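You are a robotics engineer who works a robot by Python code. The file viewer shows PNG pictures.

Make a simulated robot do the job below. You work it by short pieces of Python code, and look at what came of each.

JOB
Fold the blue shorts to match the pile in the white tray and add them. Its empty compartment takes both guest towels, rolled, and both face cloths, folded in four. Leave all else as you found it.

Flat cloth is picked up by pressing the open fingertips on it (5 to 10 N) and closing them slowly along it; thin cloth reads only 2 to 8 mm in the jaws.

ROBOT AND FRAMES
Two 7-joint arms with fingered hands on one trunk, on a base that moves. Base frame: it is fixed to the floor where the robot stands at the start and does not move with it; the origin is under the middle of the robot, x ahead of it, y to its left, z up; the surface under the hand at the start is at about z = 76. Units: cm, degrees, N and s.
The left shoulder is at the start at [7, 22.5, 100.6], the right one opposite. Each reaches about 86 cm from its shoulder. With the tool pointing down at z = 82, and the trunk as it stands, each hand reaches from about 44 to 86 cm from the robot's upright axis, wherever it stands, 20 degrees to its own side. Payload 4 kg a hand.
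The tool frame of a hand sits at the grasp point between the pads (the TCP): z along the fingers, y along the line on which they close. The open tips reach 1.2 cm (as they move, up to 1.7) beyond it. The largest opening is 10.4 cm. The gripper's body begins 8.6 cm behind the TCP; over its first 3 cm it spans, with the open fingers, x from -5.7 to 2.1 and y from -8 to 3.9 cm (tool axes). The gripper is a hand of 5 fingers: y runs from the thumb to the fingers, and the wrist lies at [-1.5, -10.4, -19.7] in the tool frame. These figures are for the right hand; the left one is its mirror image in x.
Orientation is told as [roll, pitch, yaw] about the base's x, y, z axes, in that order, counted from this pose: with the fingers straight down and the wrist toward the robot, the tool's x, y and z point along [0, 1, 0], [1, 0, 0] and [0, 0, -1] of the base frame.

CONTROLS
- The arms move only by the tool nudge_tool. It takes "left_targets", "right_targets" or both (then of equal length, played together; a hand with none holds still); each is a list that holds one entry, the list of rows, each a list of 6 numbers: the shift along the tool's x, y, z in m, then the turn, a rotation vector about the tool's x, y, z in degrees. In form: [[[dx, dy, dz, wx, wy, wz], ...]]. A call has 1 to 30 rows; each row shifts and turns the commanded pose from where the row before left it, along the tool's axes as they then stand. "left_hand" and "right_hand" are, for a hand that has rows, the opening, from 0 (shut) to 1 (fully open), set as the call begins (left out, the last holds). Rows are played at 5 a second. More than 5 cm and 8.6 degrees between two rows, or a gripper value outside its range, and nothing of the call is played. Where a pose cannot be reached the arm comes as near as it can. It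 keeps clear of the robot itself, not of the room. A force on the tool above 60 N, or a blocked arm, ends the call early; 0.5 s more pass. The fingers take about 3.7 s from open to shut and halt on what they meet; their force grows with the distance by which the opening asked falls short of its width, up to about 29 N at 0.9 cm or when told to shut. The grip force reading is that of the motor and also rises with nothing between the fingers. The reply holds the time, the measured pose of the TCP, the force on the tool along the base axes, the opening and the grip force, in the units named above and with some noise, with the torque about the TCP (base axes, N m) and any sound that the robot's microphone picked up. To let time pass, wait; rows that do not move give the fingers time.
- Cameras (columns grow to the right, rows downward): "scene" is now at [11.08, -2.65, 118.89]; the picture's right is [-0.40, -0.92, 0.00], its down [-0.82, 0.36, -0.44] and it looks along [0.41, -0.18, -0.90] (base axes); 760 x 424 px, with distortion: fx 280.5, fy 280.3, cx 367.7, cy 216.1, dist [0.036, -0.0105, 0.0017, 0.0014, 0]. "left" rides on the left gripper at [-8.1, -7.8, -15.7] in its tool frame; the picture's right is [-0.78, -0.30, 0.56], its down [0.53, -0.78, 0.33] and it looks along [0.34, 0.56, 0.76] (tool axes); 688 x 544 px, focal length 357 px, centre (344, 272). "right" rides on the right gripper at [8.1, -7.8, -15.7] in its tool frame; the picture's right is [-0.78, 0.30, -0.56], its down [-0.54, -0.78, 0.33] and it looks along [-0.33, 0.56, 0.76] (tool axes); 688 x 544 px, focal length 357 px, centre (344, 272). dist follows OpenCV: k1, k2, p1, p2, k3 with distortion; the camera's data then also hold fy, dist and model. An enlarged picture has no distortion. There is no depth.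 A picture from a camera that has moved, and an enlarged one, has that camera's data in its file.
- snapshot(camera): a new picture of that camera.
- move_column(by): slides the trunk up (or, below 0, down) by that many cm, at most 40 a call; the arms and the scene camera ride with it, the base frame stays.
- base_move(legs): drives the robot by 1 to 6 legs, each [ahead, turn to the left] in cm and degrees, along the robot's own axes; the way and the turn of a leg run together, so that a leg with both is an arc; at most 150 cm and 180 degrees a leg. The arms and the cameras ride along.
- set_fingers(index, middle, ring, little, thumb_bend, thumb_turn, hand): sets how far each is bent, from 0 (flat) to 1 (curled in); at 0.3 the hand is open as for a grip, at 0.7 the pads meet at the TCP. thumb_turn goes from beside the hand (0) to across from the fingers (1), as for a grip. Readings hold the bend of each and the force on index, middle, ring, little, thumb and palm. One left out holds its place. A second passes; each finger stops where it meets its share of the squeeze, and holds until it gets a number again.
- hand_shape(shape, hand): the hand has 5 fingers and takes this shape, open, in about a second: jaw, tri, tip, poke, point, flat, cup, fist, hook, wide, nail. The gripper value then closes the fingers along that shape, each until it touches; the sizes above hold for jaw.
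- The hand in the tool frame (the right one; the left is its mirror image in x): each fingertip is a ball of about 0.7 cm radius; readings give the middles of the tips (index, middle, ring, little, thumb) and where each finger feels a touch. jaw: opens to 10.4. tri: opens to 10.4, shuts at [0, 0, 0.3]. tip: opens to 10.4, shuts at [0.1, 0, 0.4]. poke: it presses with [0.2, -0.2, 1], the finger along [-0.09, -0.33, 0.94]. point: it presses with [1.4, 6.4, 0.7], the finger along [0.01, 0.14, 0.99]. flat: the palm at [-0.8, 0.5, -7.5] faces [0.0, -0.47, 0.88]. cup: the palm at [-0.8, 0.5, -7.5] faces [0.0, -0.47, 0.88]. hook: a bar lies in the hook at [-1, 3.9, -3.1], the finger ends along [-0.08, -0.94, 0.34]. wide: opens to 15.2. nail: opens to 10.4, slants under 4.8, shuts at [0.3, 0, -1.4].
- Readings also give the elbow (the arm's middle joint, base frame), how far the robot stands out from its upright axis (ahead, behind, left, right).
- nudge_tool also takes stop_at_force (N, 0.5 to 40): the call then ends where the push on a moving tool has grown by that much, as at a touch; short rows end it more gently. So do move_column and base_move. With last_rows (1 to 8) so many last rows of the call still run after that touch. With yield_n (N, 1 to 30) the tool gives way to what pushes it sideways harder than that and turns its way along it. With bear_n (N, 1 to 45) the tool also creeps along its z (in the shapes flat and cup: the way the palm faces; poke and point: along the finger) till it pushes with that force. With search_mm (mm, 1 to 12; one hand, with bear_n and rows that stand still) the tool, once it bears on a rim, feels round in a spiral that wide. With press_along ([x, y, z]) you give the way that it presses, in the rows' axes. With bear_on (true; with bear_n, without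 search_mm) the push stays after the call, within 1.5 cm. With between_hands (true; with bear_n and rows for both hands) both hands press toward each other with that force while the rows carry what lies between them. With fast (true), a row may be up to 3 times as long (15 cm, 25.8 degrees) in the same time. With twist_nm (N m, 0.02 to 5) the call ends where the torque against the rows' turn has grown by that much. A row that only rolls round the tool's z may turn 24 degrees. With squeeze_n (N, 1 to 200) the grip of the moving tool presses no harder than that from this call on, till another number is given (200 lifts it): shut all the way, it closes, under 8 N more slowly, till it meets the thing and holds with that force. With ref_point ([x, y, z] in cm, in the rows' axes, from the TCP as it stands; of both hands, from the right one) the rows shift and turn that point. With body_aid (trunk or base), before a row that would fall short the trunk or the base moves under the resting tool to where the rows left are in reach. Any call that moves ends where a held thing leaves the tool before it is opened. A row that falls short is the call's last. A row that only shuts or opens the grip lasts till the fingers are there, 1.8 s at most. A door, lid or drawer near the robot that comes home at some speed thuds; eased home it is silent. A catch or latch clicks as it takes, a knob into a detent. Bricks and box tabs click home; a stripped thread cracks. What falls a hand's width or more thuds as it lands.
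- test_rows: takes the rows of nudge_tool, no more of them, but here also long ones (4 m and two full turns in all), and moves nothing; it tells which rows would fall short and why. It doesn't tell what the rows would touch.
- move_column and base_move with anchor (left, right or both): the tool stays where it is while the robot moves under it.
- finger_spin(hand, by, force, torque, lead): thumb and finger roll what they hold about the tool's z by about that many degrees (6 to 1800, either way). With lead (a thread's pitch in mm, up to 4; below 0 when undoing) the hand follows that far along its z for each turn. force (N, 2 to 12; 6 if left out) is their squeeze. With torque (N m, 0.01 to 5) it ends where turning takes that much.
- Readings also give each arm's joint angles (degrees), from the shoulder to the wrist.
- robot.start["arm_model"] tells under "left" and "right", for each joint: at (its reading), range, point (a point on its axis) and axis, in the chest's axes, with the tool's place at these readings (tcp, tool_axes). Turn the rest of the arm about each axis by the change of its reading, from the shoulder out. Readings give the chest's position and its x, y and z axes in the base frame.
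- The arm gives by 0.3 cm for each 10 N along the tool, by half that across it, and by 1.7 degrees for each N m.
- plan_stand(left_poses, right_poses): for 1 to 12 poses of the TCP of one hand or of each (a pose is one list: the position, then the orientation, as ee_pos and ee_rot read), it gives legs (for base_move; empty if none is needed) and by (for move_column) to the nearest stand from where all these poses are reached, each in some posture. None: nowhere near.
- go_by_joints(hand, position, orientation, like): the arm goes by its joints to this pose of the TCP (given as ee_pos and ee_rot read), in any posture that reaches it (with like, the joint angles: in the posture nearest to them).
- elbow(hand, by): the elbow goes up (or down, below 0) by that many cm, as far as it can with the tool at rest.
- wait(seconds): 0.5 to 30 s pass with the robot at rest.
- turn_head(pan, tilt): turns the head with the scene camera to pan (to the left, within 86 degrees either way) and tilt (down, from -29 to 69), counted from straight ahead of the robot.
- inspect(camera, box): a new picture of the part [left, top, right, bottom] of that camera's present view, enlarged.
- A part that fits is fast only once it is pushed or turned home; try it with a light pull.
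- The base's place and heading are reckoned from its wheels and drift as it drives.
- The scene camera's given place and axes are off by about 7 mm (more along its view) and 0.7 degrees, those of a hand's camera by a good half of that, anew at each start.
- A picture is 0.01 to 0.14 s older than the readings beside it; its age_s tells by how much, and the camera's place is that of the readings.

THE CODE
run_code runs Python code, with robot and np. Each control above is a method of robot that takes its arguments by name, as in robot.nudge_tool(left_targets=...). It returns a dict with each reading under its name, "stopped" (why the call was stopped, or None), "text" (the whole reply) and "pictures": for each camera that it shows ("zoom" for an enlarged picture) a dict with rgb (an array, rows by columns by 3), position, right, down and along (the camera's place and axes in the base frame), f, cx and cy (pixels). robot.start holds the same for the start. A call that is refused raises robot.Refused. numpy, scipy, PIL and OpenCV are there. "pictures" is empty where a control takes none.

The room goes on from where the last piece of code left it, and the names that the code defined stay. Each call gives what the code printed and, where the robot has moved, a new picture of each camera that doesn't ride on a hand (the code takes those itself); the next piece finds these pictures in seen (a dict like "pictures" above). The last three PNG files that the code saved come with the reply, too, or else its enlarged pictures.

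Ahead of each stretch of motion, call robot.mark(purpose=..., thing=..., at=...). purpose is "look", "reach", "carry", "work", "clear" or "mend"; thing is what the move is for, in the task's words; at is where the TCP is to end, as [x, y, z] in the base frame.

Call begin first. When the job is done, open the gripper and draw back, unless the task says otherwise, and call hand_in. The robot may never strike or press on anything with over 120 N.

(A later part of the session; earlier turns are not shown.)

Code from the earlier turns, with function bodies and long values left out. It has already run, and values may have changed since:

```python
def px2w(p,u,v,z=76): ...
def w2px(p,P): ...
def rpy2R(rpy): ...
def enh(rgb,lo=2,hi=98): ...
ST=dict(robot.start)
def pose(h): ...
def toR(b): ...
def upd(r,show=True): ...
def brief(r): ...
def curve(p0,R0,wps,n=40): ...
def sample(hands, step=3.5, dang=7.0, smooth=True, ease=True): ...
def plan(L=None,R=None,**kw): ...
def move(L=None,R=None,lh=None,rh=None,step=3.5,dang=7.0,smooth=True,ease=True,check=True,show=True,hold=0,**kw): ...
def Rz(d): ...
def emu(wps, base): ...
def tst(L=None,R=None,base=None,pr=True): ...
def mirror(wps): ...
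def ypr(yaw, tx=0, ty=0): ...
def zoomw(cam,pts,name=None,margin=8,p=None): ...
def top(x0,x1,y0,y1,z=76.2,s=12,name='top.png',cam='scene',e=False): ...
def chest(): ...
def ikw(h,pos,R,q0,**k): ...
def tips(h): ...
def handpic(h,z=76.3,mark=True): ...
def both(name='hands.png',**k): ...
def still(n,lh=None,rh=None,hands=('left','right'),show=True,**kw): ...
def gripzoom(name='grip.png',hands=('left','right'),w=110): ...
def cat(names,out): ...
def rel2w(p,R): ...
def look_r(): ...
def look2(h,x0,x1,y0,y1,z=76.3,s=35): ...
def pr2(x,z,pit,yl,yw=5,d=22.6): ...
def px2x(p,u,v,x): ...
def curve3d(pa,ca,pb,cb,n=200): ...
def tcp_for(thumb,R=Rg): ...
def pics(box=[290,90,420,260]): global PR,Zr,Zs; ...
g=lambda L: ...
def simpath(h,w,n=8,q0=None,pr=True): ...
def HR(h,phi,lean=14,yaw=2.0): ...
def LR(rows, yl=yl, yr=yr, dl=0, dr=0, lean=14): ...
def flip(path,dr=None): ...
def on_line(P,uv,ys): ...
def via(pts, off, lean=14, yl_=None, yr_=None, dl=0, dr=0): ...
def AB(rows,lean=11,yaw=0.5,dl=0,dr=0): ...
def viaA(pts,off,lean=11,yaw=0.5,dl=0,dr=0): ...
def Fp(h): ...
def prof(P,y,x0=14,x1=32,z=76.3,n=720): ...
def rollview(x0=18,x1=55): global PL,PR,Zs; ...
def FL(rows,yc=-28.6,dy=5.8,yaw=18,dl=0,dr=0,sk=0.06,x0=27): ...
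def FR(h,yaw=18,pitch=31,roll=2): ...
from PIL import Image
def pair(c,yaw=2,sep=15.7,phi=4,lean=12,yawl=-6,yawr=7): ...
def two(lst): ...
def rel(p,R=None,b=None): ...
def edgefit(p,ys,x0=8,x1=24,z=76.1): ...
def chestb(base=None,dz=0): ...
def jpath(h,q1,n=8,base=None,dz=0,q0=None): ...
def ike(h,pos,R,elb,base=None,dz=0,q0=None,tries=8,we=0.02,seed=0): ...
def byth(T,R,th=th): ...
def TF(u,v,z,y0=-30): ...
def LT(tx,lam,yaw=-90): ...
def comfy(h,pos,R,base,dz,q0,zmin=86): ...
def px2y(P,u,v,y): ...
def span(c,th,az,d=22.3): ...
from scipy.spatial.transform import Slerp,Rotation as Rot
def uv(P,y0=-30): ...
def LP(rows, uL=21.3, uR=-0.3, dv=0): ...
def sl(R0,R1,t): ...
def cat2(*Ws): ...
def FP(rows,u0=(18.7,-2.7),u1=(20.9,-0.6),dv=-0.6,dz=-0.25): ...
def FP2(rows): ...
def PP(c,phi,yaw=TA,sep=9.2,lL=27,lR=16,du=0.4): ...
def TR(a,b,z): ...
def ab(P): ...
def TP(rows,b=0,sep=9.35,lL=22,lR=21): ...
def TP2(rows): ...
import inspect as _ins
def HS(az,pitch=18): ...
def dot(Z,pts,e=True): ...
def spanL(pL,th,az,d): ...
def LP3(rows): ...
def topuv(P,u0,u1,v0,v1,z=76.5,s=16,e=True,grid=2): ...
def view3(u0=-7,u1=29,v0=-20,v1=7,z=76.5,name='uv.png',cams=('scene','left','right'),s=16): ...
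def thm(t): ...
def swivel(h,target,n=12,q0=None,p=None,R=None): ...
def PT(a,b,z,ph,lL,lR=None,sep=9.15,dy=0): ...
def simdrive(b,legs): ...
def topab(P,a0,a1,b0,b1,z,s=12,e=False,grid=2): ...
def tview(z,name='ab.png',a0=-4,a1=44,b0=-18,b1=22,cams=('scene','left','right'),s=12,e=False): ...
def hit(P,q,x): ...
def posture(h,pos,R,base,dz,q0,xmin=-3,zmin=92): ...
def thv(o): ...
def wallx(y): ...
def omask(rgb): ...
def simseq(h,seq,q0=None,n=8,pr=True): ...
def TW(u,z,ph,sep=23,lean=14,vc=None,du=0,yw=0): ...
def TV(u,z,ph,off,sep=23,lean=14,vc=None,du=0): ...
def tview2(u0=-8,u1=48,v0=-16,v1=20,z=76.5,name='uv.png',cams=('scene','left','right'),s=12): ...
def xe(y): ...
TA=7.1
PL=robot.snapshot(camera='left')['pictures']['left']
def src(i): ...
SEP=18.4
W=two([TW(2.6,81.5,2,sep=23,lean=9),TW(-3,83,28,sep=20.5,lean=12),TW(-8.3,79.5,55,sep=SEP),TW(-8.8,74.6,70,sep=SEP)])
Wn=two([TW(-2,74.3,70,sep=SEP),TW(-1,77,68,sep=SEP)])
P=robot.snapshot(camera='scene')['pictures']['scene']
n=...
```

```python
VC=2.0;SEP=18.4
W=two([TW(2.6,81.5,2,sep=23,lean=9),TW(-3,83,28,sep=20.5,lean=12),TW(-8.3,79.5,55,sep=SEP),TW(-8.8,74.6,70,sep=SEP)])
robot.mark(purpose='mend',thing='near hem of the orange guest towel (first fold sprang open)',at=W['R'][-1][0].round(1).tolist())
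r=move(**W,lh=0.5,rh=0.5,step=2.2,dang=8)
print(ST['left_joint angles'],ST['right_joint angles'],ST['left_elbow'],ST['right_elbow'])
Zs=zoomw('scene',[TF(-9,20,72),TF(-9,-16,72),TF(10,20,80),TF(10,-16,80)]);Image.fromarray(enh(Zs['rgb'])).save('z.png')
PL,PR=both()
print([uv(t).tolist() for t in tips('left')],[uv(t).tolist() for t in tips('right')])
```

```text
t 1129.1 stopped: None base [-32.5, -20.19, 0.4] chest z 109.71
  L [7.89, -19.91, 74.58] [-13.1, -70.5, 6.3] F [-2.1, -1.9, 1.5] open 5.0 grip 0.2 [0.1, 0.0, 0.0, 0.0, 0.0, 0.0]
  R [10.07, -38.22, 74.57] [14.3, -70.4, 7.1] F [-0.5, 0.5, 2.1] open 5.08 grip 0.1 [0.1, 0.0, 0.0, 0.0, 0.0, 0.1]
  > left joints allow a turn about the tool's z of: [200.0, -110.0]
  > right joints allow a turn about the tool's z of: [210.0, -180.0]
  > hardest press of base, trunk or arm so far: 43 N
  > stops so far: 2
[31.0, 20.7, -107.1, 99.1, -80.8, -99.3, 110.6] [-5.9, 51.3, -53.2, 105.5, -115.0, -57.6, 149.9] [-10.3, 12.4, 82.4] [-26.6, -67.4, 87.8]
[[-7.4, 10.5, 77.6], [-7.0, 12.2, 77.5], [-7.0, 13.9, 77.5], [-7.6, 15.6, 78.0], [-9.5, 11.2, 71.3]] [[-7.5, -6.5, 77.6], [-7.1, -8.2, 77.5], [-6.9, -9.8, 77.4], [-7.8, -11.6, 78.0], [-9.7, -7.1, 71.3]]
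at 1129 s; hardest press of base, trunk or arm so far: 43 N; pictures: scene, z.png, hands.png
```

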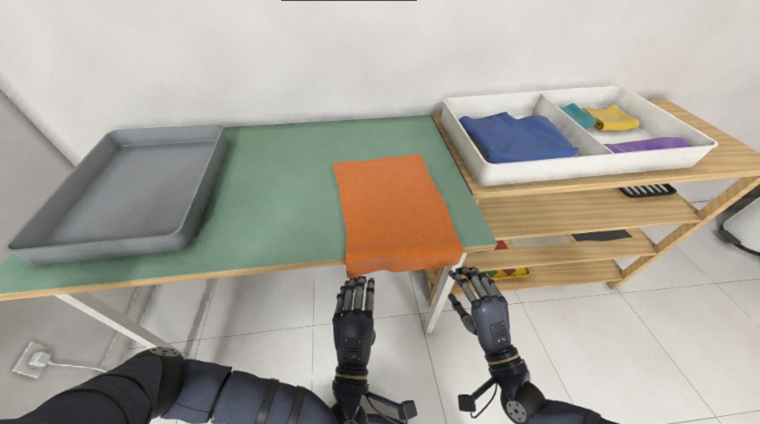

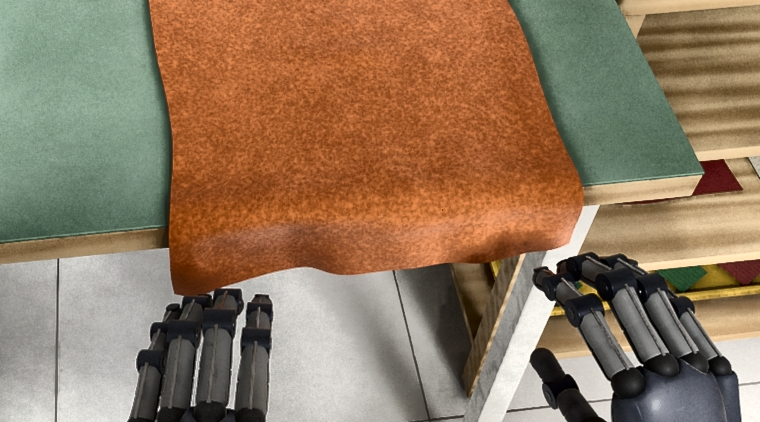

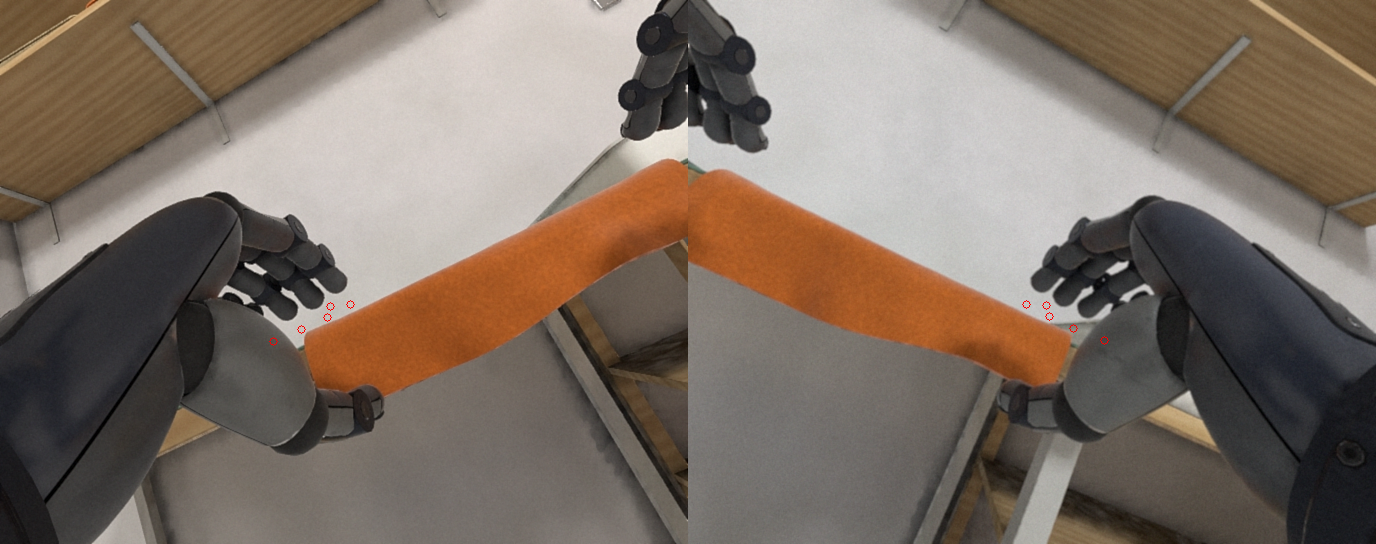

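```python
hs=[(177,294),(215,284),(250,277),(300,267),(335,273),(380,270),(430,265),(480,262),(520,254),(566,244)]
for p in curve3d(Zs,hs,PL,[(320,420),(385,393),(430,375),(470,360),(510,335),(545,313),(580,295),(610,268),(650,250),(687,238)]): print(uv(p[:3]),p[3].round(1))
for p in curve3d(Zs,hs,PR,[(0,265),(50,287),(100,310),(150,330),(200,342),(250,352),(290,365),(315,380),(370,405)]): print(' R',uv(p[:3]),p[3].round(1))
print(uv(PL['position']),uv(PR['position']))
Zl=robot.inspect(camera='left',box=[280,220,600,470])['pictures']['zoom'];Zr=robot.inspect(camera='right',box=[100,220,420,470])['pictures']['zoom']
Image.fromarray(np.hstack([enh(Zl['rgb']),enh(Zr['rgb'])])).save('h.png')
```

```text
[-1.9 15.2 70.7] 0.0
[-1.3 12.6 70.6] 0.0
[-1.  10.2 70.5] 0.0
[-0.5  6.7 70.3] 0.0
[-1.4  4.4 70.5] 0.0
[-1.8  1.5 71. ] 0.0
[-2.  -1.9 71.3] 0.0
[-2.6 -5.1 72.1] 0.0
[-2.3 -7.9 72. ] 0.0
[ -1.4 -10.7  71.8] 1.6
 R [-0.8 14.5 70. ] 1.8
 R [-1.2 12.6 70.3] 0.0
 R [-0.9 10.2 70.3] 0.0
 R [-0.4  6.7 70.1] 0.1
 R [-1.3  4.4 70.3] 0.1
 R [-1.6  1.4 70.7] 0.0
 R [-2.  -1.9 71.4] 0.0
 R [-2.5 -5.1 71.8] 0.0
 R [-2.1 -8.1 71.7] 0.0
 R [ -1.6 -11.5  71.6] 0.0
[-27.5   7.2  73. ] [-27.7  -3.2  72.9]
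at 1129 s; hardest press of base, trunk or arm so far: 43 N; pictures: h.png
```

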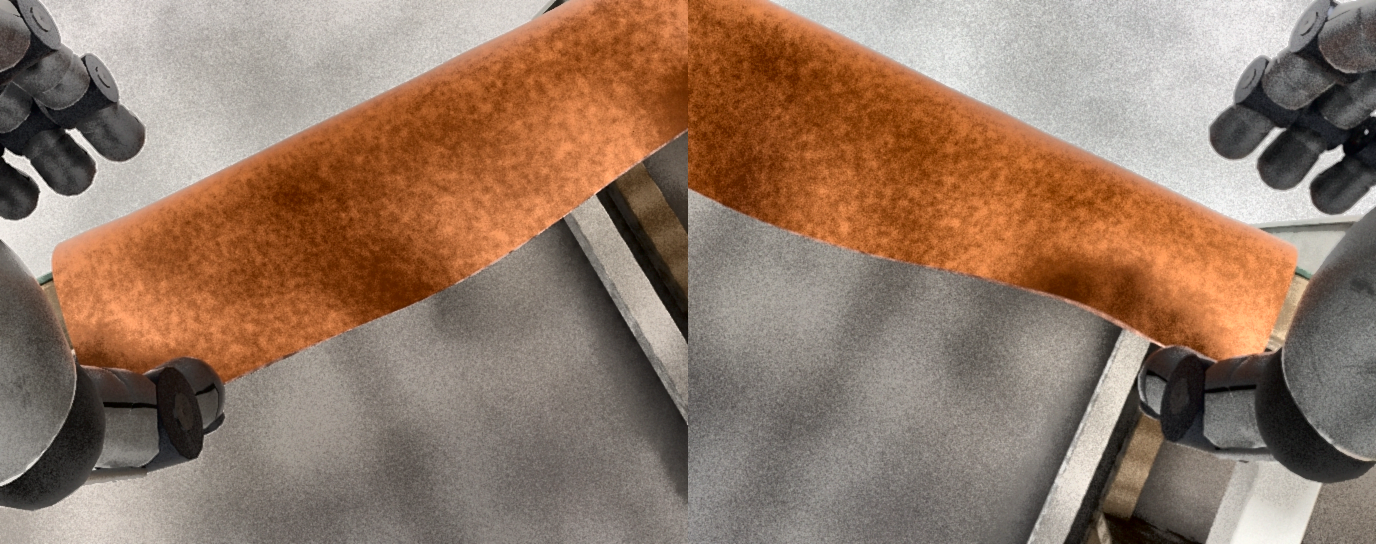

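```python
vl,vr=11.2,-7.2
def TH(h,u,z,ph,o,lean=14,v=None):
    v=(vl if h=='left' else vr) if v is None else v
    return byth(TF(u,v,z),HR(h,ph,lean,TA),thv(o))
ol,or_=0.78,0.66
WL=[TH('left',-5.0,69.35,75,ol),TH('left',1.5,69.15,78,ol)];WR=[TH('right',-5.5,70.6,75,or_),TH('right',0.2,70.6,78,or_)]
AL=[TH('left',0.9,69.75,78,ol),TH('left',-1.1,70.55,78,ol),TH('left',-2.7,71.85,78,ol)];AR=[TH('right',-0.1,71.2,78,or_),TH('right',-1.15,71.95,78,or_),TH('right',-2.0,72.85,78,or_)]
simpath('left',WL+AL);simpath('right',WR+AR);s=tst(L=WL+AL,R=WR+AR)
for (p,R),o in ((WL[-1],ol),(WR[-1],or_)): print(uv(p),uv(p+R@[0,0.7+5.2*o,0.4]),uv(p+R@[0,0.5,-7.5]))
```

```text
[  34.1   19.9 -105.5   90.9  -80.8  -96.9  117.3] 0.01 elbow [-8.7 11.9 83.2]
[  38.    18.3 -103.2   81.3  -79.2  -92.7  124.7] 0.01 elbow [-6.7 11.  84.3]
[  38.    18.9 -103.3   83.4  -79.4  -93.1  123.2] 0.0 elbow [-6.8 11.4 84.3]
[  37.2   19.8 -104.1   87.5  -80.4  -94.7  120. ] 0.0 elbow [-7.2 11.8 84.2]
[  37.    20.8 -104.5   92.   -81.2  -95.8  116.4] 0.0 elbow [-7.5 12.4 84.2]
[   0.4   46.6  -53.5   98.  -118.4  -57.9  154. ] 0.01 elbow [-24.2 -65.5  85.9]
[   8.5   41.   -54.2   88.5 -121.   -57.1  158.9] 0.01 elbow [-20.6 -63.   84.2]
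[   7.9   41.8  -53.7   90.2 -120.4  -56.6  158.1] 0.0 elbow [-20.8 -63.4  84.4]
[   6.3   43.3  -53.1   93.3 -119.7  -56.5  156.5] 0.0 elbow [-21.6 -64.1  84.9]
[   4.9   44.8  -52.5   96.4 -118.7  -56.2  155. ] 0.0 elbow [-22.2 -64.7  85.4]
every row is in reach
[ 2.2 11.3 74. ] [ 3.6 11.2 78.5] [-4.8 13.1 76. ]
[ 0.8 -7.3 74.8] [ 2.  -7.2 78.8] [-6.2 -9.1 76.8]
at 1129 s; hardest press of base, trunk or arm so far: 43 N; pictures: scene
```

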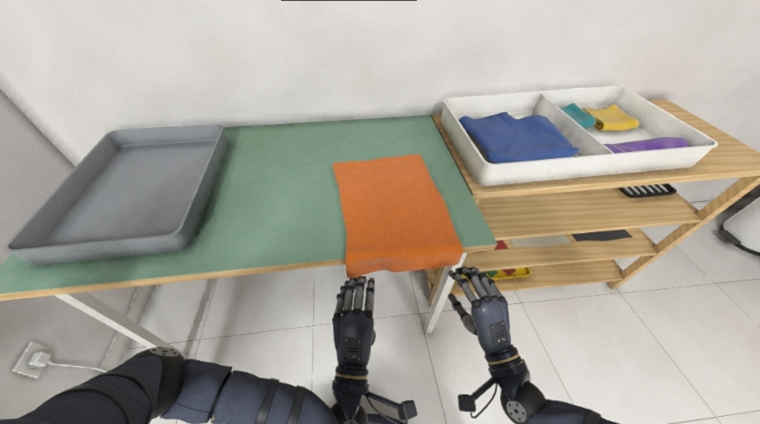

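```python
r=move(L=WL,R=WR,lh=ol,rh=or_,step=1.3,stop_at_force=None) if False else move(L=WL,R=WR,lh=ol,rh=or_,step=1.3)
print([uv(t).tolist() for t in tips('left')],[uv(t).tolist() for t in tips('right')])
def look3(w=170,cy=370):
    global Zs,Zl,Zr
    Zl=robot.inspect(camera='left',box=[360-w,cy-int(w*.8),360+w,cy+int(w*.8)])['pictures']['zoom'];Zr=robot.inspect(camera='right',box=[328-w,cy-int(w*.8),328+w,cy+int(w*.8)])['pictures']['zoom']
    Image.fromarray(np.hstack([enh(Zl['rgb']),enh(Zr['rgb'])])).save('h.png')
    Zs=zoomw('scene',[TF(-9,20,72),TF(-9,-16,72),TF(10,20,80),TF(10,-16,80)]);Image.fromarray(enh(Zs['rgb'])).resize((1140,636)).save('z.png')
look3()
```

```text
t 1131.6 stopped: None base [-32.49, -20.19, 0.4] chest z 109.71
  L [18.73, -18.52, 73.87] [-14.0, -77.5, 7.1] F [1.8, -1.7, 1.4] open 8.17 grip 0.0 [0.1, 0.0, 0.0, 0.0, 0.0, 0.0]
  R [19.68, -37.15, 74.77] [15.0, -77.7, 6.1] F [-2.2, 0.1, 2.1] open 6.8 grip 0.1 [0.0, 0.0, 0.0, 0.0, 0.0, 0.1]
  > left joints allow a turn about the tool's z of: [280.0, -90.0]
  > right joints allow a turn about the tool's z of: [220.0, -180.0]
  > hardest press of base, trunk or arm so far: 43 N
  > stops so far: 2
[[3.5, 10.6, 78.4], [3.9, 12.3, 78.3], [3.9, 14.0, 78.4], [2.9, 15.9, 78.7], [1.4, 11.2, 69.1]] [[2.0, -6.6, 78.8], [2.3, -8.2, 78.6], [2.5, -10.0, 78.7], [1.5, -11.7, 78.7], [0.2, -7.2, 70.5]]
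at 1132 s; hardest press of base, trunk or arm so far: 43 N; pictures: scene, h.png, z.png
```

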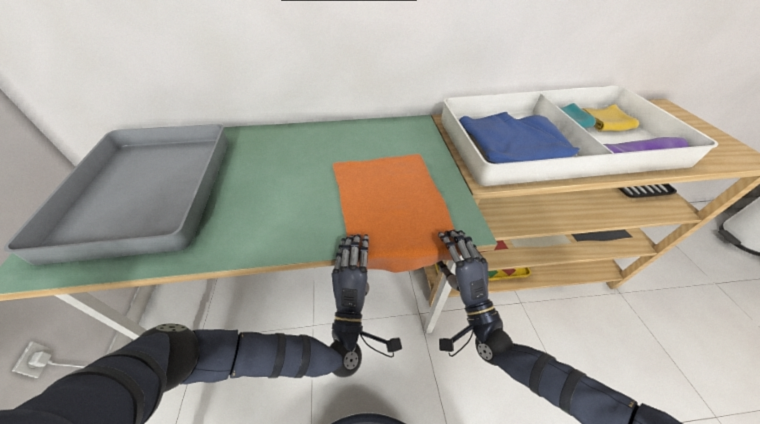

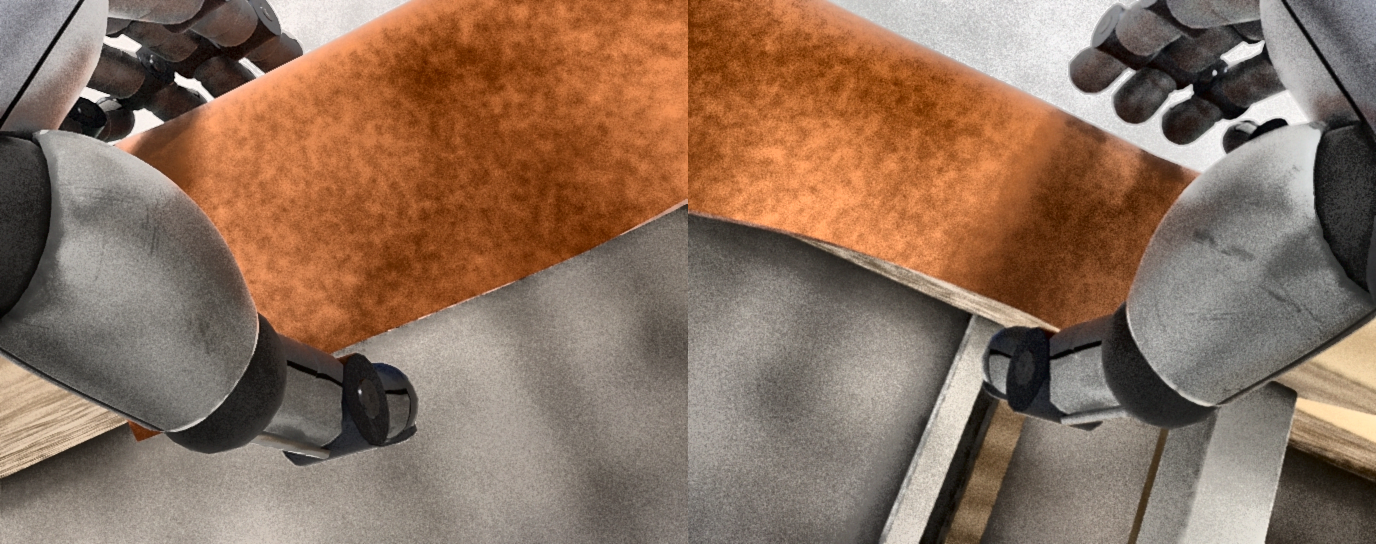

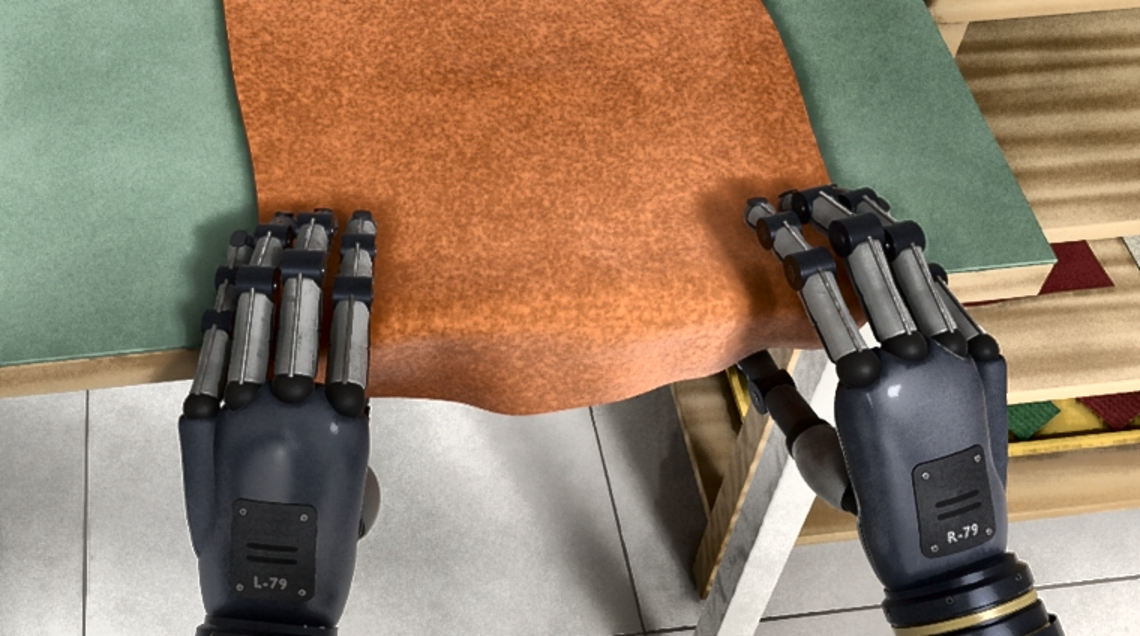

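```python
PL,PR=both(mark=False)
hs=np.array([(375,398),(420,399),(470,405),(520,413),(570,409),(620,400),(670,385),(720,370),(760,352),(800,347)])/1.5
l=[(335,357),(400,327),(480,293),(560,257),(620,232),(687,200)]
r_=[(0,213),(50,222),(112,237),(170,252),(230,275),(300,305),(365,330)]
Zl2=robot.inspect(camera='left',box=[300,150,688,460])['pictures']['zoom'];Zr2=robot.inspect(camera='right',box=[0,150,388,460])['pictures']['zoom']
Image.fromarray(np.hstack([enh(Zl2['rgb']),enh(Zr2['rgb'])])).save('h.png')
for p in curve3d(Zs,hs,Zl,l): print(uv(p[:3]),p[3].round(1))
for p in curve3d(Zs,hs,Zr,r_): print(' R',uv(p[:3]),p[3].round(1))
print(uv(PL['position']),uv(PR['position']))
for v in (-14,-10,-5,0): print(v,[w2px(Zr,TF(-0.45,v,z)).round(0).tolist() for z in (76.1,73.6)])
```

```text
[ 0.  10.1 70.2] 0.0
[-0.3  8.  70.2] 0.0
[-0.8  5.8 70.2] 0.0
[-1.5  3.8 70.3] 0.3
[-1.4  2.6 70.4] 2.5
[-1.2  1.4 70.6] 4.8
[-0.8  0.2 70.9] 7.0
[-0.5 -1.  71.2] 9.2
[ 0.  -1.9 71.6] 11.0
[-0.2 -2.7 72. ] 12.8
 R [ 1.6  5.6 70.1] 9.2
 R [ 1.   4.5 70.2] 7.3
 R [ 0.   3.2 70.3] 5.3
 R [-1.1  2.  70.5] 3.3
 R [-1.6  0.8 70.8] 1.2
 R [-1.9 -0.8 71.2] 0.0
 R [-1.6 -3.1 71.6] 0.0
 R [-1.2 -5.6 71.6] 0.0
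 R [-0.5 -7.6 71.7] 0.0
 R [-0.5 -8.7 71.9] 1.4
[-16.2   7.2  70. ] [-17.6  -3.2  70.8]
-14 [[623.0, 257.0], [600.0, 349.0]]
-10 [[495.0, 196.0], [465.0, 288.0]]
-5 [[324.0, 114.0], [283.0, 205.0]]
0 [[138.0, 25.0], [86.0, 116.0]]
at 1132 s; hardest press of base, trunk or arm so far: 43 N; pictures: hands.png, h.png
```

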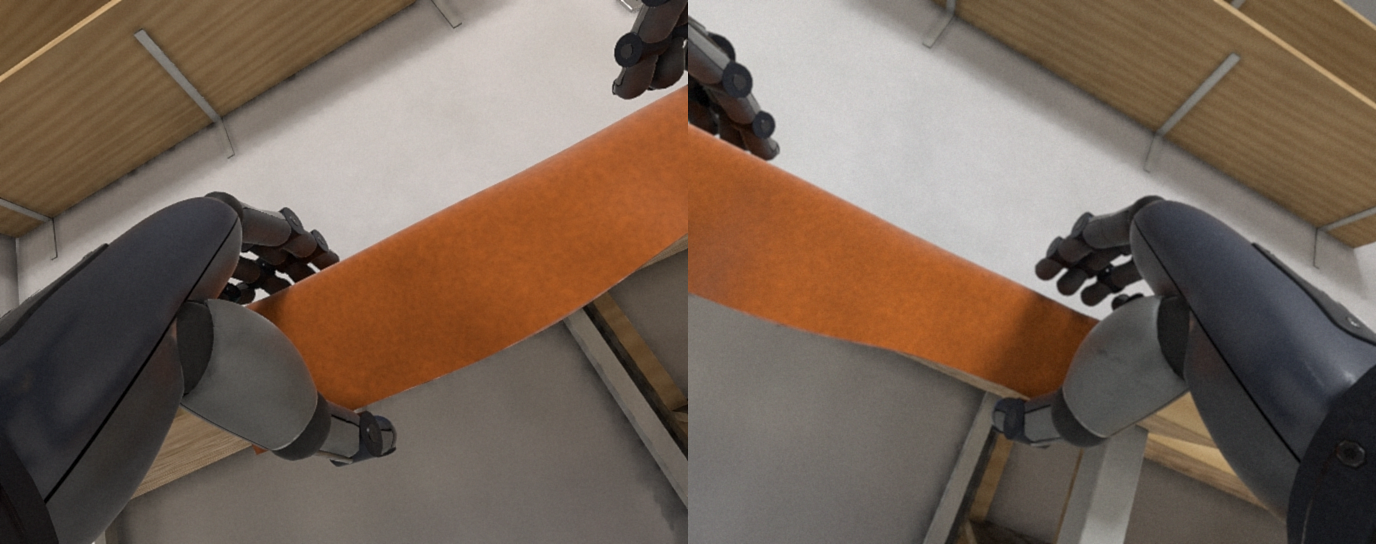

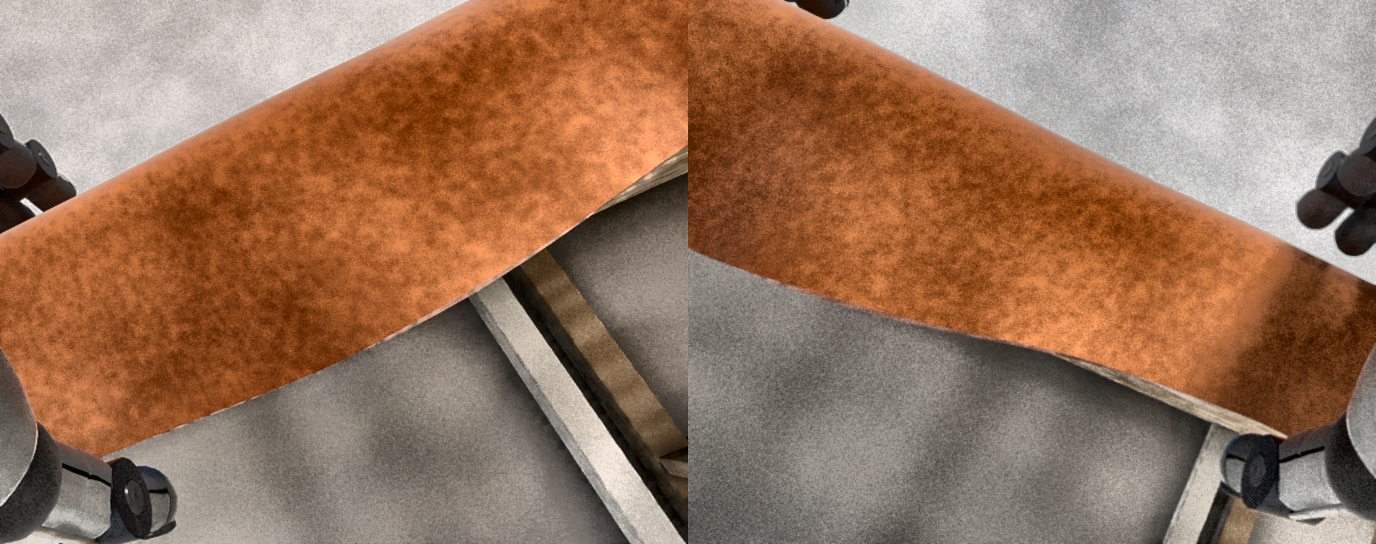

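```python
def px2u(P,px,py,u):
    a=uv_(px2w(P,px,py,60));c=uv_(P['position']);t=(u-c[0])/(a[0]-c[0]);return (c+t*(a-c)).round(2)
def uv_(P,y0=-30): return Rz(-TA)@(np.array(P,float)-[xe(y0),y0,0])
for u in (-0.45,0.5):
    print([px2u(PL,*q,u).tolist() for q in [(135,497),(190,473),(250,446)]],[px2u(Zr2,*q,u).tolist() for q in [(400,368),(470,397),(530,420)]],[px2u(Zl2,*q,u).tolist() for q in [(600,211),(686,172)]])
Z1=robot.inspect(camera='left',box=[110,380,430,520])['pictures']['zoom'];Z2=robot.inspect(camera='right',box=[260,360,580,500])['pictures']['zoom']
Image.fromarray(np.vstack([enh(Z1['rgb']),enh(Z2['rgb'])])).save('h.png')
print(ST['left_bend'],ST['right_bend'])
```

```text
[[-0.45, 23.16, 70.63], [-0.45, 19.99, 70.63], [-0.45, 16.7, 70.67]] [[-0.45, -2.56, 71.4], [-0.45, -4.49, 71.43], [-0.45, -6.18, 71.49]] [[-0.45, -0.91, 70.9], [-0.45, -2.77, 70.93]]
[[0.5, 24.12, 70.66], [0.5, 20.76, 70.67], [0.5, 17.27, 70.71]] [[0.5, -2.53, 71.44], [0.5, -4.56, 71.46], [0.5, -6.35, 71.53]] [[0.5, -1.4, 70.96], [0.5, -3.37, 70.99]]
[0.39, 0.39, 0.39, 0.39, 0.38, 0.99] [0.44, 0.44, 0.43, 0.46, 0.44, 0.99]
at 1132 s; hardest press of base, trunk or arm so far: 43 N; pictures: h.png
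```

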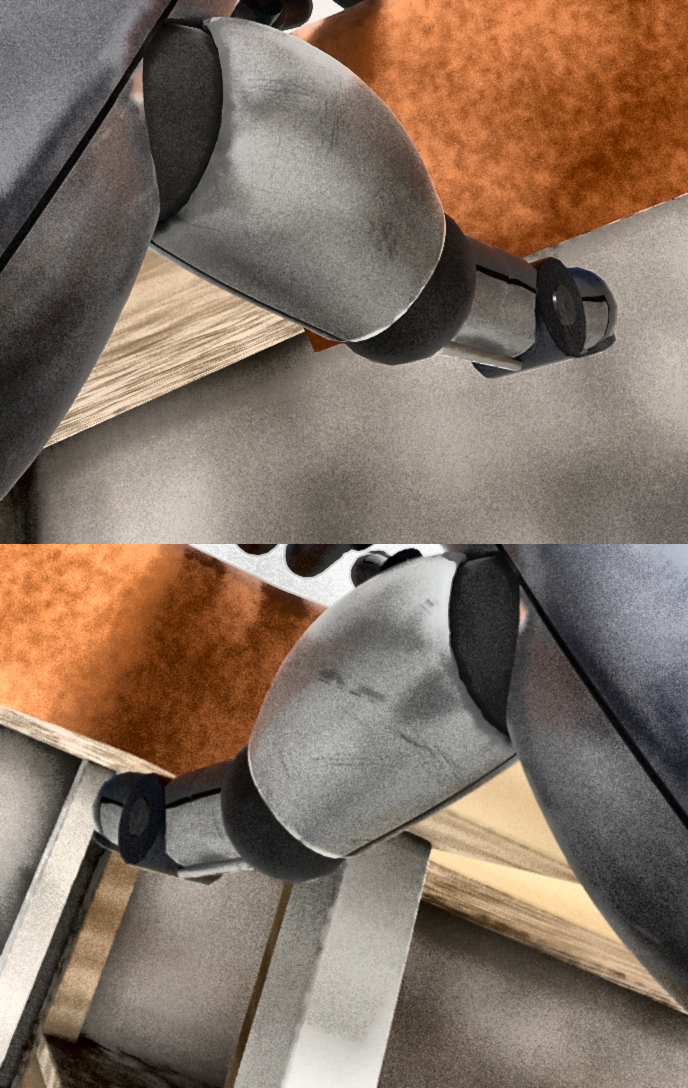

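```python
def camat(P,h,p1,R1):
    p0,R0=pose(h);Q=R1@R0.T;D=dict(P)
    D['position']=np.array(p1)+Q@(np.array(P['position'])-p0)
    for k in ('right','down','along'): D[k]=Q@np.array(P[k])
    return D
PLo=camat(PL,'left',np.array([7.89,-19.91,74.58]),rpy2R([-13.1,-70.5,6.3]))
for u in (-0.45,1,2,3,4,6): print(u,px2u(PLo,160,457,u),px2u(PLo,215,437,u),px2u(PL,190,473,u))
for h,P in (('left',PL),('right',PR)): print(h,w2px(P,tips(h)[4]),w2px(P,tips(h)[0]))
```

```text
-0.45 [-0.45 31.41 72.95] [-0.45 26.13 72.59] [-0.45 19.99 70.63]
1 [ 1.   32.71 72.95] [ 1.   27.14 72.57] [ 1.   21.16 70.69]
2 [ 2.   33.6  72.95] [ 2.   27.84 72.56] [ 2.   21.97 70.73]
3 [ 3.   34.5  72.95] [ 3.   28.54 72.55] [ 3.   22.78 70.77]
4 [ 4.   35.4  72.95] [ 4.   29.24 72.53] [ 4.   23.59 70.81]
6 [ 6.   37.19 72.95] [ 6.   30.65 72.51] [ 6.   25.21 70.9 ]
left [380.8053032  428.91925921] [334.39630678 265.27309278]
right [311.13397507 416.71070844] [350.13545454 271.31533409]
at 1132 s; hardest press of base, trunk or arm so far: 43 N; pictures: none, as the robot has not moved
```

```python
ol,or_=0.95,0.85
r=move(L=[TH('left',1.7,68.2,79,ol)],R=[TH('right',0.5,69.5,79,or_)],lh=ol,rh=or_,step=0.1,ease=False)
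print([uv(t).tolist() for t in tips('left')],[uv(t).tolist() for t in tips('right')])
look3()
```

```text
t 1133.1 stopped: None base [-32.49, -20.19, 0.4] chest z 109.71
  L [19.07, -18.51, 73.88] [-14.9, -79.2, 8.0] F [1.2, -3.2, 1.1] open 9.55 grip 0.1 [0.0, 0.0, 0.0, 0.0, 0.1, 0.0]
  R [20.07, -37.09, 74.65] [11.7, -79.1, 9.3] F [-2.4, 0.8, 1.4] open 8.8 grip 0.0 [0.0, 0.0, 0.0, 0.0, 0.0, 0.0]
  > left joints allow a turn about the tool's z of: [270.0, -90.0]
  > right joints allow a turn about the tool's z of: [220.0, -180.0]
  > hardest press of base, trunk or arm so far: 43 N
  > stops so far: 2
[[3.8, 10.6, 79.5], [4.2, 12.4, 79.3], [4.3, 14.0, 79.4], [2.9, 15.9, 79.5], [1.7, 11.2, 68.3]] [[2.4, -6.6, 79.6], [2.8, -8.1, 79.5], [2.9, -10.0, 79.7], [1.7, -11.8, 79.8], [0.5, -7.2, 69.3]]
at 1133 s; hardest press of base, trunk or arm so far: 43 N; pictures: scene, h.png, z.png
```

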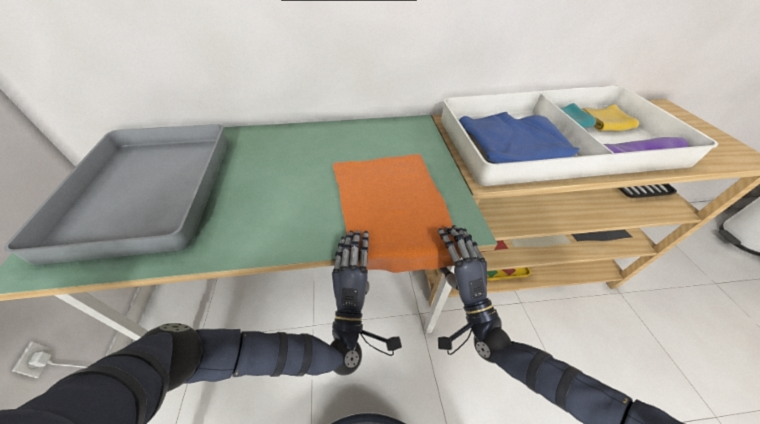

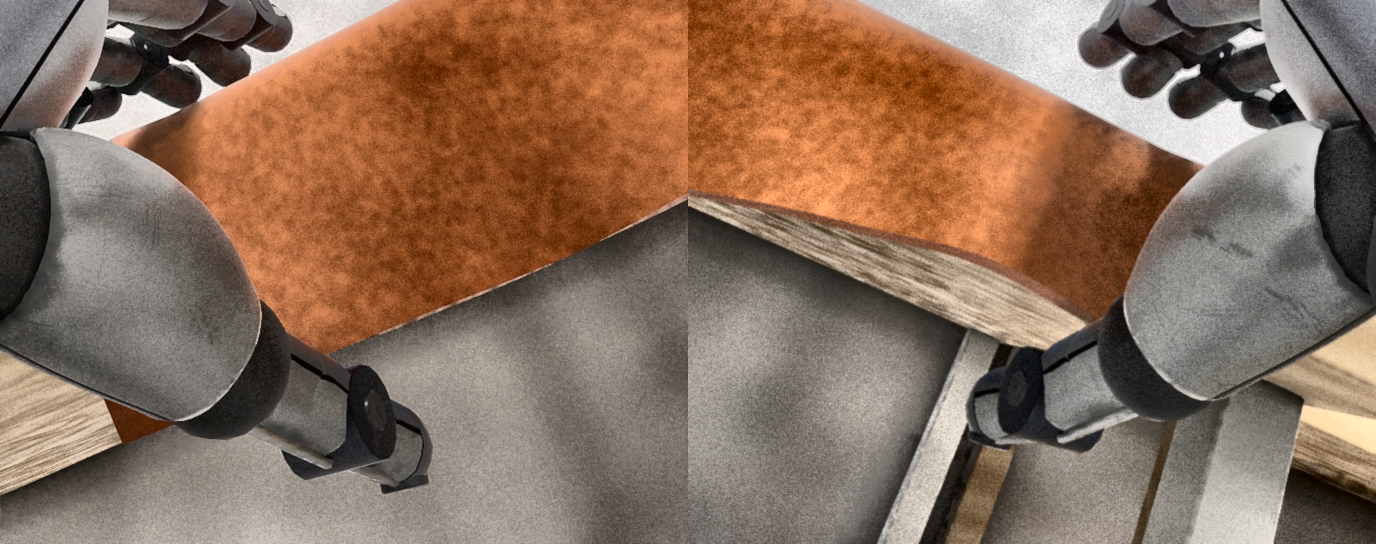

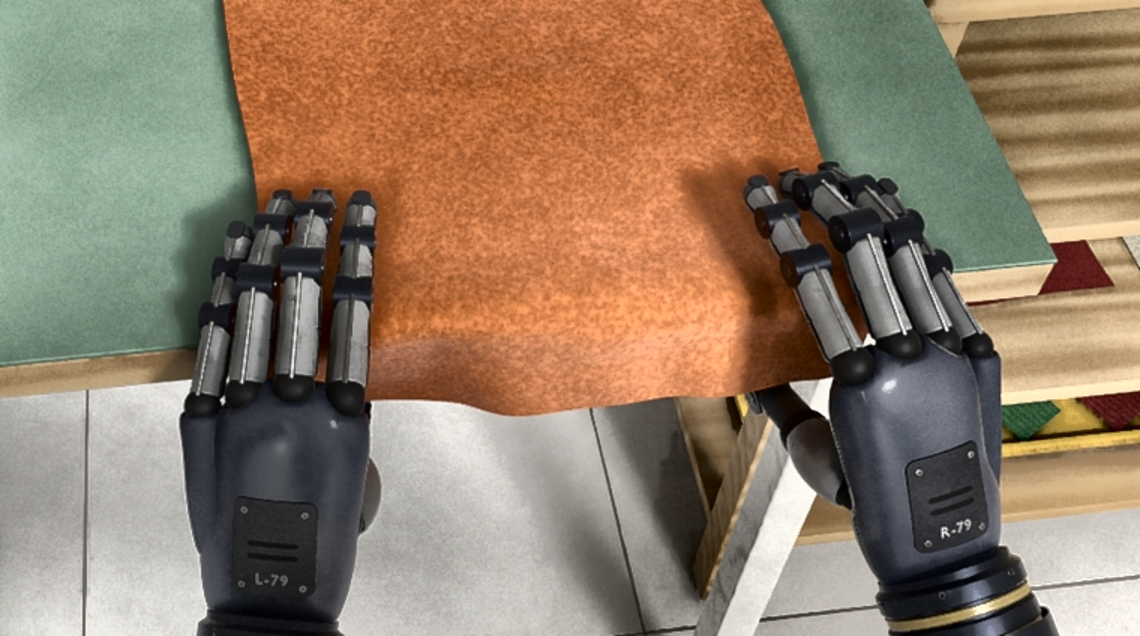

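```python
def timed(h,pts,o0,o1,n,ph0,ph1,rate=0.27):
    pts=np.array(pts,float);d=np.r_[0,np.cumsum(np.linalg.norm(np.diff(pts,axis=0),axis=1))];out=[]
    for k in range(1,n+1):
        s=d[-1]*k/n;u=np.interp(s,d,pts[:,0]);z=np.interp(s,d,pts[:,1])
        o=max(o1,o0-rate*0.2*k) if o1<o0 else min(o1,o0+rate*0.2*k)
        p,R=TH(h,u,z,ph0+(ph1-ph0)*k/n,o);out.append((p,R))
        print(h[0],k,round(o,2),(round(u,1),round(z,1)),'fing',uv(p+R@[0,0.7+5.2*o,0.4])[[0,2]],end=' | ')
    print();return out
def rowsto(h,ws):
    p,R=pose(h);rows=[]
    for p1,R1 in ws:
        rows.append(list(R.T@(p1-p)/100)+list(Rot.from_matrix(R.T@R1).as_rotvec(degrees=True)));p,R=p1,R1
    return rows
AL=timed('left',[(1.7,68.3),(1.4,69.75),(-0.1,70.05),(-1.4,70.6),(-2.55,71.45),(-3.4,72.6)],0.95,0.45,12,79,76)
AR=timed('right',[(0.5,69.3),(0.0,70.9),(-0.8,71.55),(-1.6,72.35),(-2.3,73.4)],0.85,0.38,12,79,76)
```

```text
l 1 0.9 (np.float64(1.6), np.float64(68.9)) fing [ 3.8 79.5] | l 2 0.84 (np.float64(1.5), np.float64(69.5)) fing [ 3.6 79.5] | l 3 0.79 (np.float64(1.1), np.float64(69.8)) fing [ 3.1 79.3] | l 4 0.73 (np.float64(0.5), np.float64(69.9)) fing [ 2.4 78.9] | l 5 0.68 (np.float64(-0.1), np.float64(70.1)) fing [ 1.8 78.4] | l 6 0.63 (np.float64(-0.7), np.float64(70.3)) fing [ 1.1 78.1] | l 7 0.57 (np.float64(-1.2), np.float64(70.5)) fing [ 0.5 77.8] | l 8 0.52 (np.float64(-1.7), np.float64(70.9)) fing [-0.1 77.6] | l 9 0.46 (np.float64(-2.2), np.float64(71.2)) fing [-0.7 77.4] | l 10 0.45 (np.float64(-2.7), np.float64(71.6)) fing [-1.2 77.6] | l 11 0.45 (np.float64(-3.0), np.float64(72.1)) fing [-1.5 78.1] | l 12 0.45 (np.float64(-3.4), np.float64(72.6)) fing [-1.8 78.6] | 
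r 1 0.8 (np.float64(0.4), np.float64(69.7)) fing [ 2.3 79.3] | r 2 0.74 (np.float64(0.2), np.float64(70.1)) fing [ 2.2 79.1] | r 3 0.69 (np.float64(0.1), np.float64(70.5)) fing [ 1.9 79. ] | r 4 0.63 (np.float64(-0.0), np.float64(70.9)) fing [ 1.7 78.8] | r 5 0.58 (np.float64(-0.3), np.float64(71.2)) fing [ 1.3 78.5] | r 6 0.53 (np.float64(-0.7), np.float64(71.5)) fing [ 0.9 78.2] | r 7 0.47 (np.float64(-1.0), np.float64(71.7)) fing [ 0.5 78. ] | r 8 0.42 (np.float64(-1.3), np.float64(72.0)) fing [ 0.1 77.7] | r 9 0.38 (np.float64(-1.6), np.float64(72.3)) fing [-0.3 77.6] | r 10 0.38 (np.float64(-1.8), np.float64(72.7)) fing [-0.5 78. ] | r 11 0.38 (np.float64(-2.1), np.float64(73.0)) fing [-0.7 78.3] | r 12 0.38 (np.float64(-2.3), np.float64(73.4)) fing [-0.9 78.7] | 
at 1133 s; hardest press of base, trunk or arm so far: 43 N; pictures: none, as the robot has not moved
```

```python
import io,contextlib
with contextlib.redirect_stdout(io.StringIO()):
    AL=timed('left',[(1.7,68.3),(1.4,69.75),(-0.1,70.05),(-1.4,70.6),(-2.55,71.45),(-3.4,72.6)],0.95,0.48,12,79,76)
    AR=timed('right',[(0.5,69.3),(0.0,70.9),(-0.8,71.55),(-1.6,72.35),(-2.3,73.4)],0.85,0.41,12,79,76)
r=upd(robot.nudge_tool(left_targets=[rowsto('left',AL)],right_targets=[rowsto('right',AR)],left_hand=0.48,right_hand=0.41))
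print([uv(t).tolist() for t in tips('left')],[uv(t).tolist() for t in tips('right')])
look3(cy=350)
```

```text
t 1136.1 stopped: None base [-32.49, -20.19, 0.4] chest z 109.72
  L [13.62, -19.21, 75.9] [-12.8, -75.9, 6.1] F [0.4, -4.2, 1.3] open 4.94 grip 0.1 [0.0, 0.0, 0.1, 0.0, 0.0, 0.0]
  R [16.91, -37.49, 76.33] [15.7, -76.0, 5.3] F [0.0, 0.7, 1.2] open 4.27 grip 0.0 [0.0, 0.1, 0.0, 0.0, 0.1, 0.0]
  > left joints allow a turn about the tool's z of: [200.0, -100.0]
  > right joints allow a turn about the tool's z of: [210.0, -190.0]
  > hardest press of base, trunk or arm so far: 43 N
  > stops so far: 2
[[-2.0, 10.6, 78.9], [-1.6, 12.2, 78.9], [-1.5, 14.0, 79.0], [-2.3, 15.7, 79.3], [-3.5, 11.1, 72.6]] [[-1.0, -6.6, 78.9], [-0.7, -8.3, 78.9], [-0.5, -10.0, 78.9], [-1.3, -11.8, 79.3], [-2.4, -7.2, 73.5]]
at 1136 s; hardest press of base, trunk or arm so far: 43 N; pictures: scene, h.png, z.png
```

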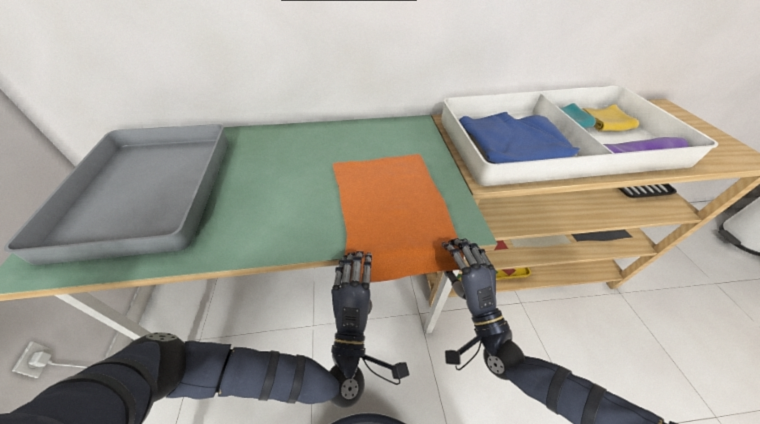

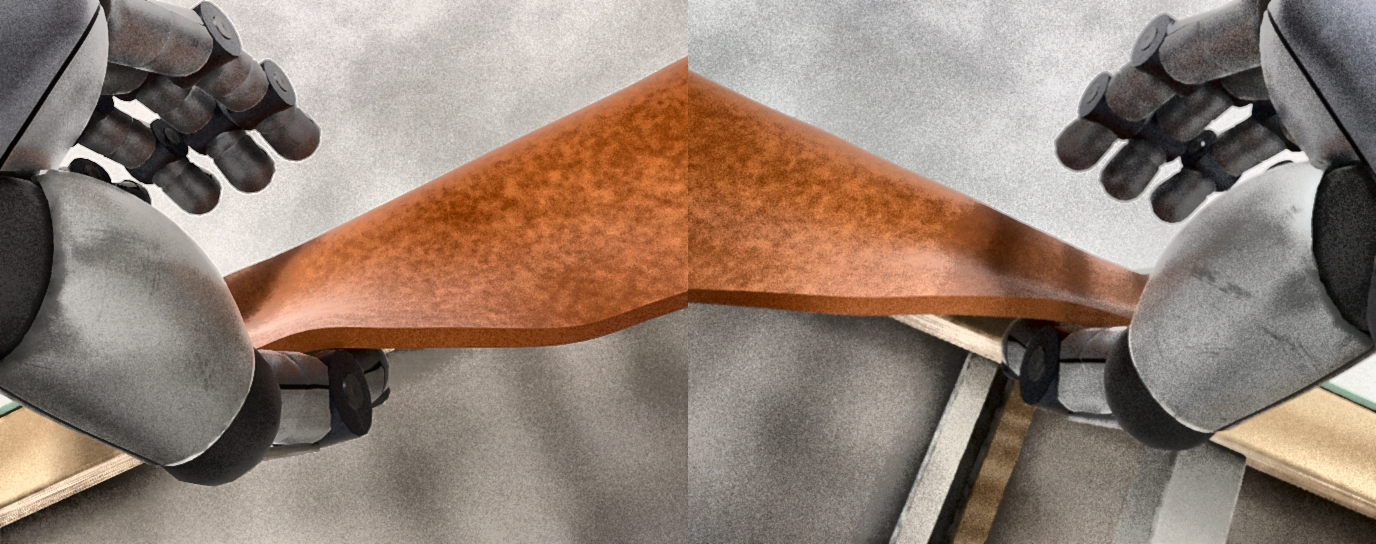

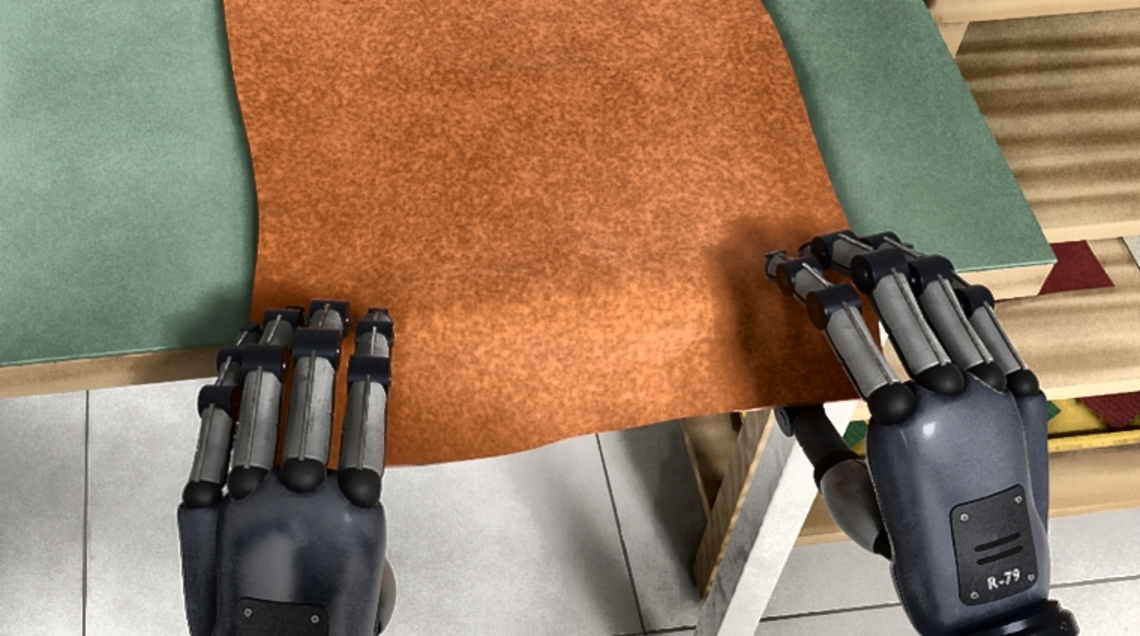

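```python
hs=np.array([(390,466),(440,464),(490,458),(540,448),(600,433),(660,423),(720,412),(780,406),(820,403),(860,399)])/1.5
l=[(250,345),(290,335),(330,328),(400,328),(470,328),(540,328),(600,318),(687,292)]
r_=[(0,290),(80,293),(160,297),(240,297),(320,298),(380,303),(445,322)]
for p in curve3d(Zs,hs,Zl,l): print(uv(p[:3]),p[3].round(1))
for p in curve3d(Zs,hs,Zr,r_): print(' R',uv(p[:3]),p[3].round(1))
```

```text
[-5.1 10.1 73.2] 0.0
[-4.7  7.9 72.3] 0.0
[-4.3  5.6 71.6] 0.0
[-4.   3.6 71.4] 0.5
[-3.5  2.1 71.6] 3.2
[-3.4  0.8 71.9] 5.8
[-3.5 -0.4 72.3] 8.4
[-3.9 -1.5 72.8] 10.9
[-4.3 -2.2 73.2] 12.5
[-4.6 -2.9 73.7] 14.1
 R [-2.4  5.2 70.9] 9.6
 R [-2.9  4.  71. ] 7.5
 R [-3.2  2.9 71.2] 5.4
 R [-3.5  1.7 71.4] 3.2
 R [-3.7  0.4 71.8] 0.5
 R [-4.1 -1.9 72.7] 0.0
 R [-4.4 -4.3 73.6] 0.0
 R [-4.9 -6.6 74.5] 0.0
 R [-5.1 -8.2 74.8] 0.0
 R [-5.1 -9.3 75. ] 1.1
at 1136 s; hardest press of base, trunk or arm so far: 43 N; pictures: none, as the robot has not moved
```

```python
r=move(L=[(TF(-3.9,vl,76.3),HR('left',69,14,TA))],R=[(TF(-2.8,vr,76.35),HR('right',69,14,TA))],lh=0,rh=0,step=0.13,dang=0.8,ease=False,squeeze_n=10,hold=2)
print([uv(t).tolist() for t in tips('left')],[uv(t).tolist() for t in tips('right')])
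look3(cy=340)
```

```text
t 1138.8 stopped: None base [-32.49, -20.19, 0.4] chest z 109.68
  L [12.68, -19.3, 76.3] [-14.7, -68.9, 7.5] F [-0.1, -2.6, 3.1] open 0.0 grip 10.0 [0.0, 0.1, 0.0, 0.0, 0.0, 0.0]
  R [16.12, -37.54, 76.35] [13.9, -68.9, 7.0] F [0.3, 1.2, 1.0] open 0.0 grip 10.6 [0.0, 0.1, 0.0, 0.0, 0.1, 0.0]
  > left joints allow a turn about the tool's z of: [190.0, -120.0]
  > right joints allow a turn about the tool's z of: [200.0, -240.0]
  > hardest press of base, trunk or arm so far: 43 N
  > stops so far: 2
[[-3.5, 10.5, 76.5], [-3.1, 12.3, 76.3], [-3.3, 13.9, 75.9], [-3.9, 15.7, 76.5], [-3.9, 11.0, 75.2]] [[-2.4, -6.6, 76.4], [-2.0, -8.2, 76.2], [-2.2, -10.0, 76.1], [-2.8, -11.7, 76.6], [-2.8, -7.2, 75.2]]
at 1139 s; hardest press of base, trunk or arm so far: 43 N; pictures: scene, h.png, z.png
```

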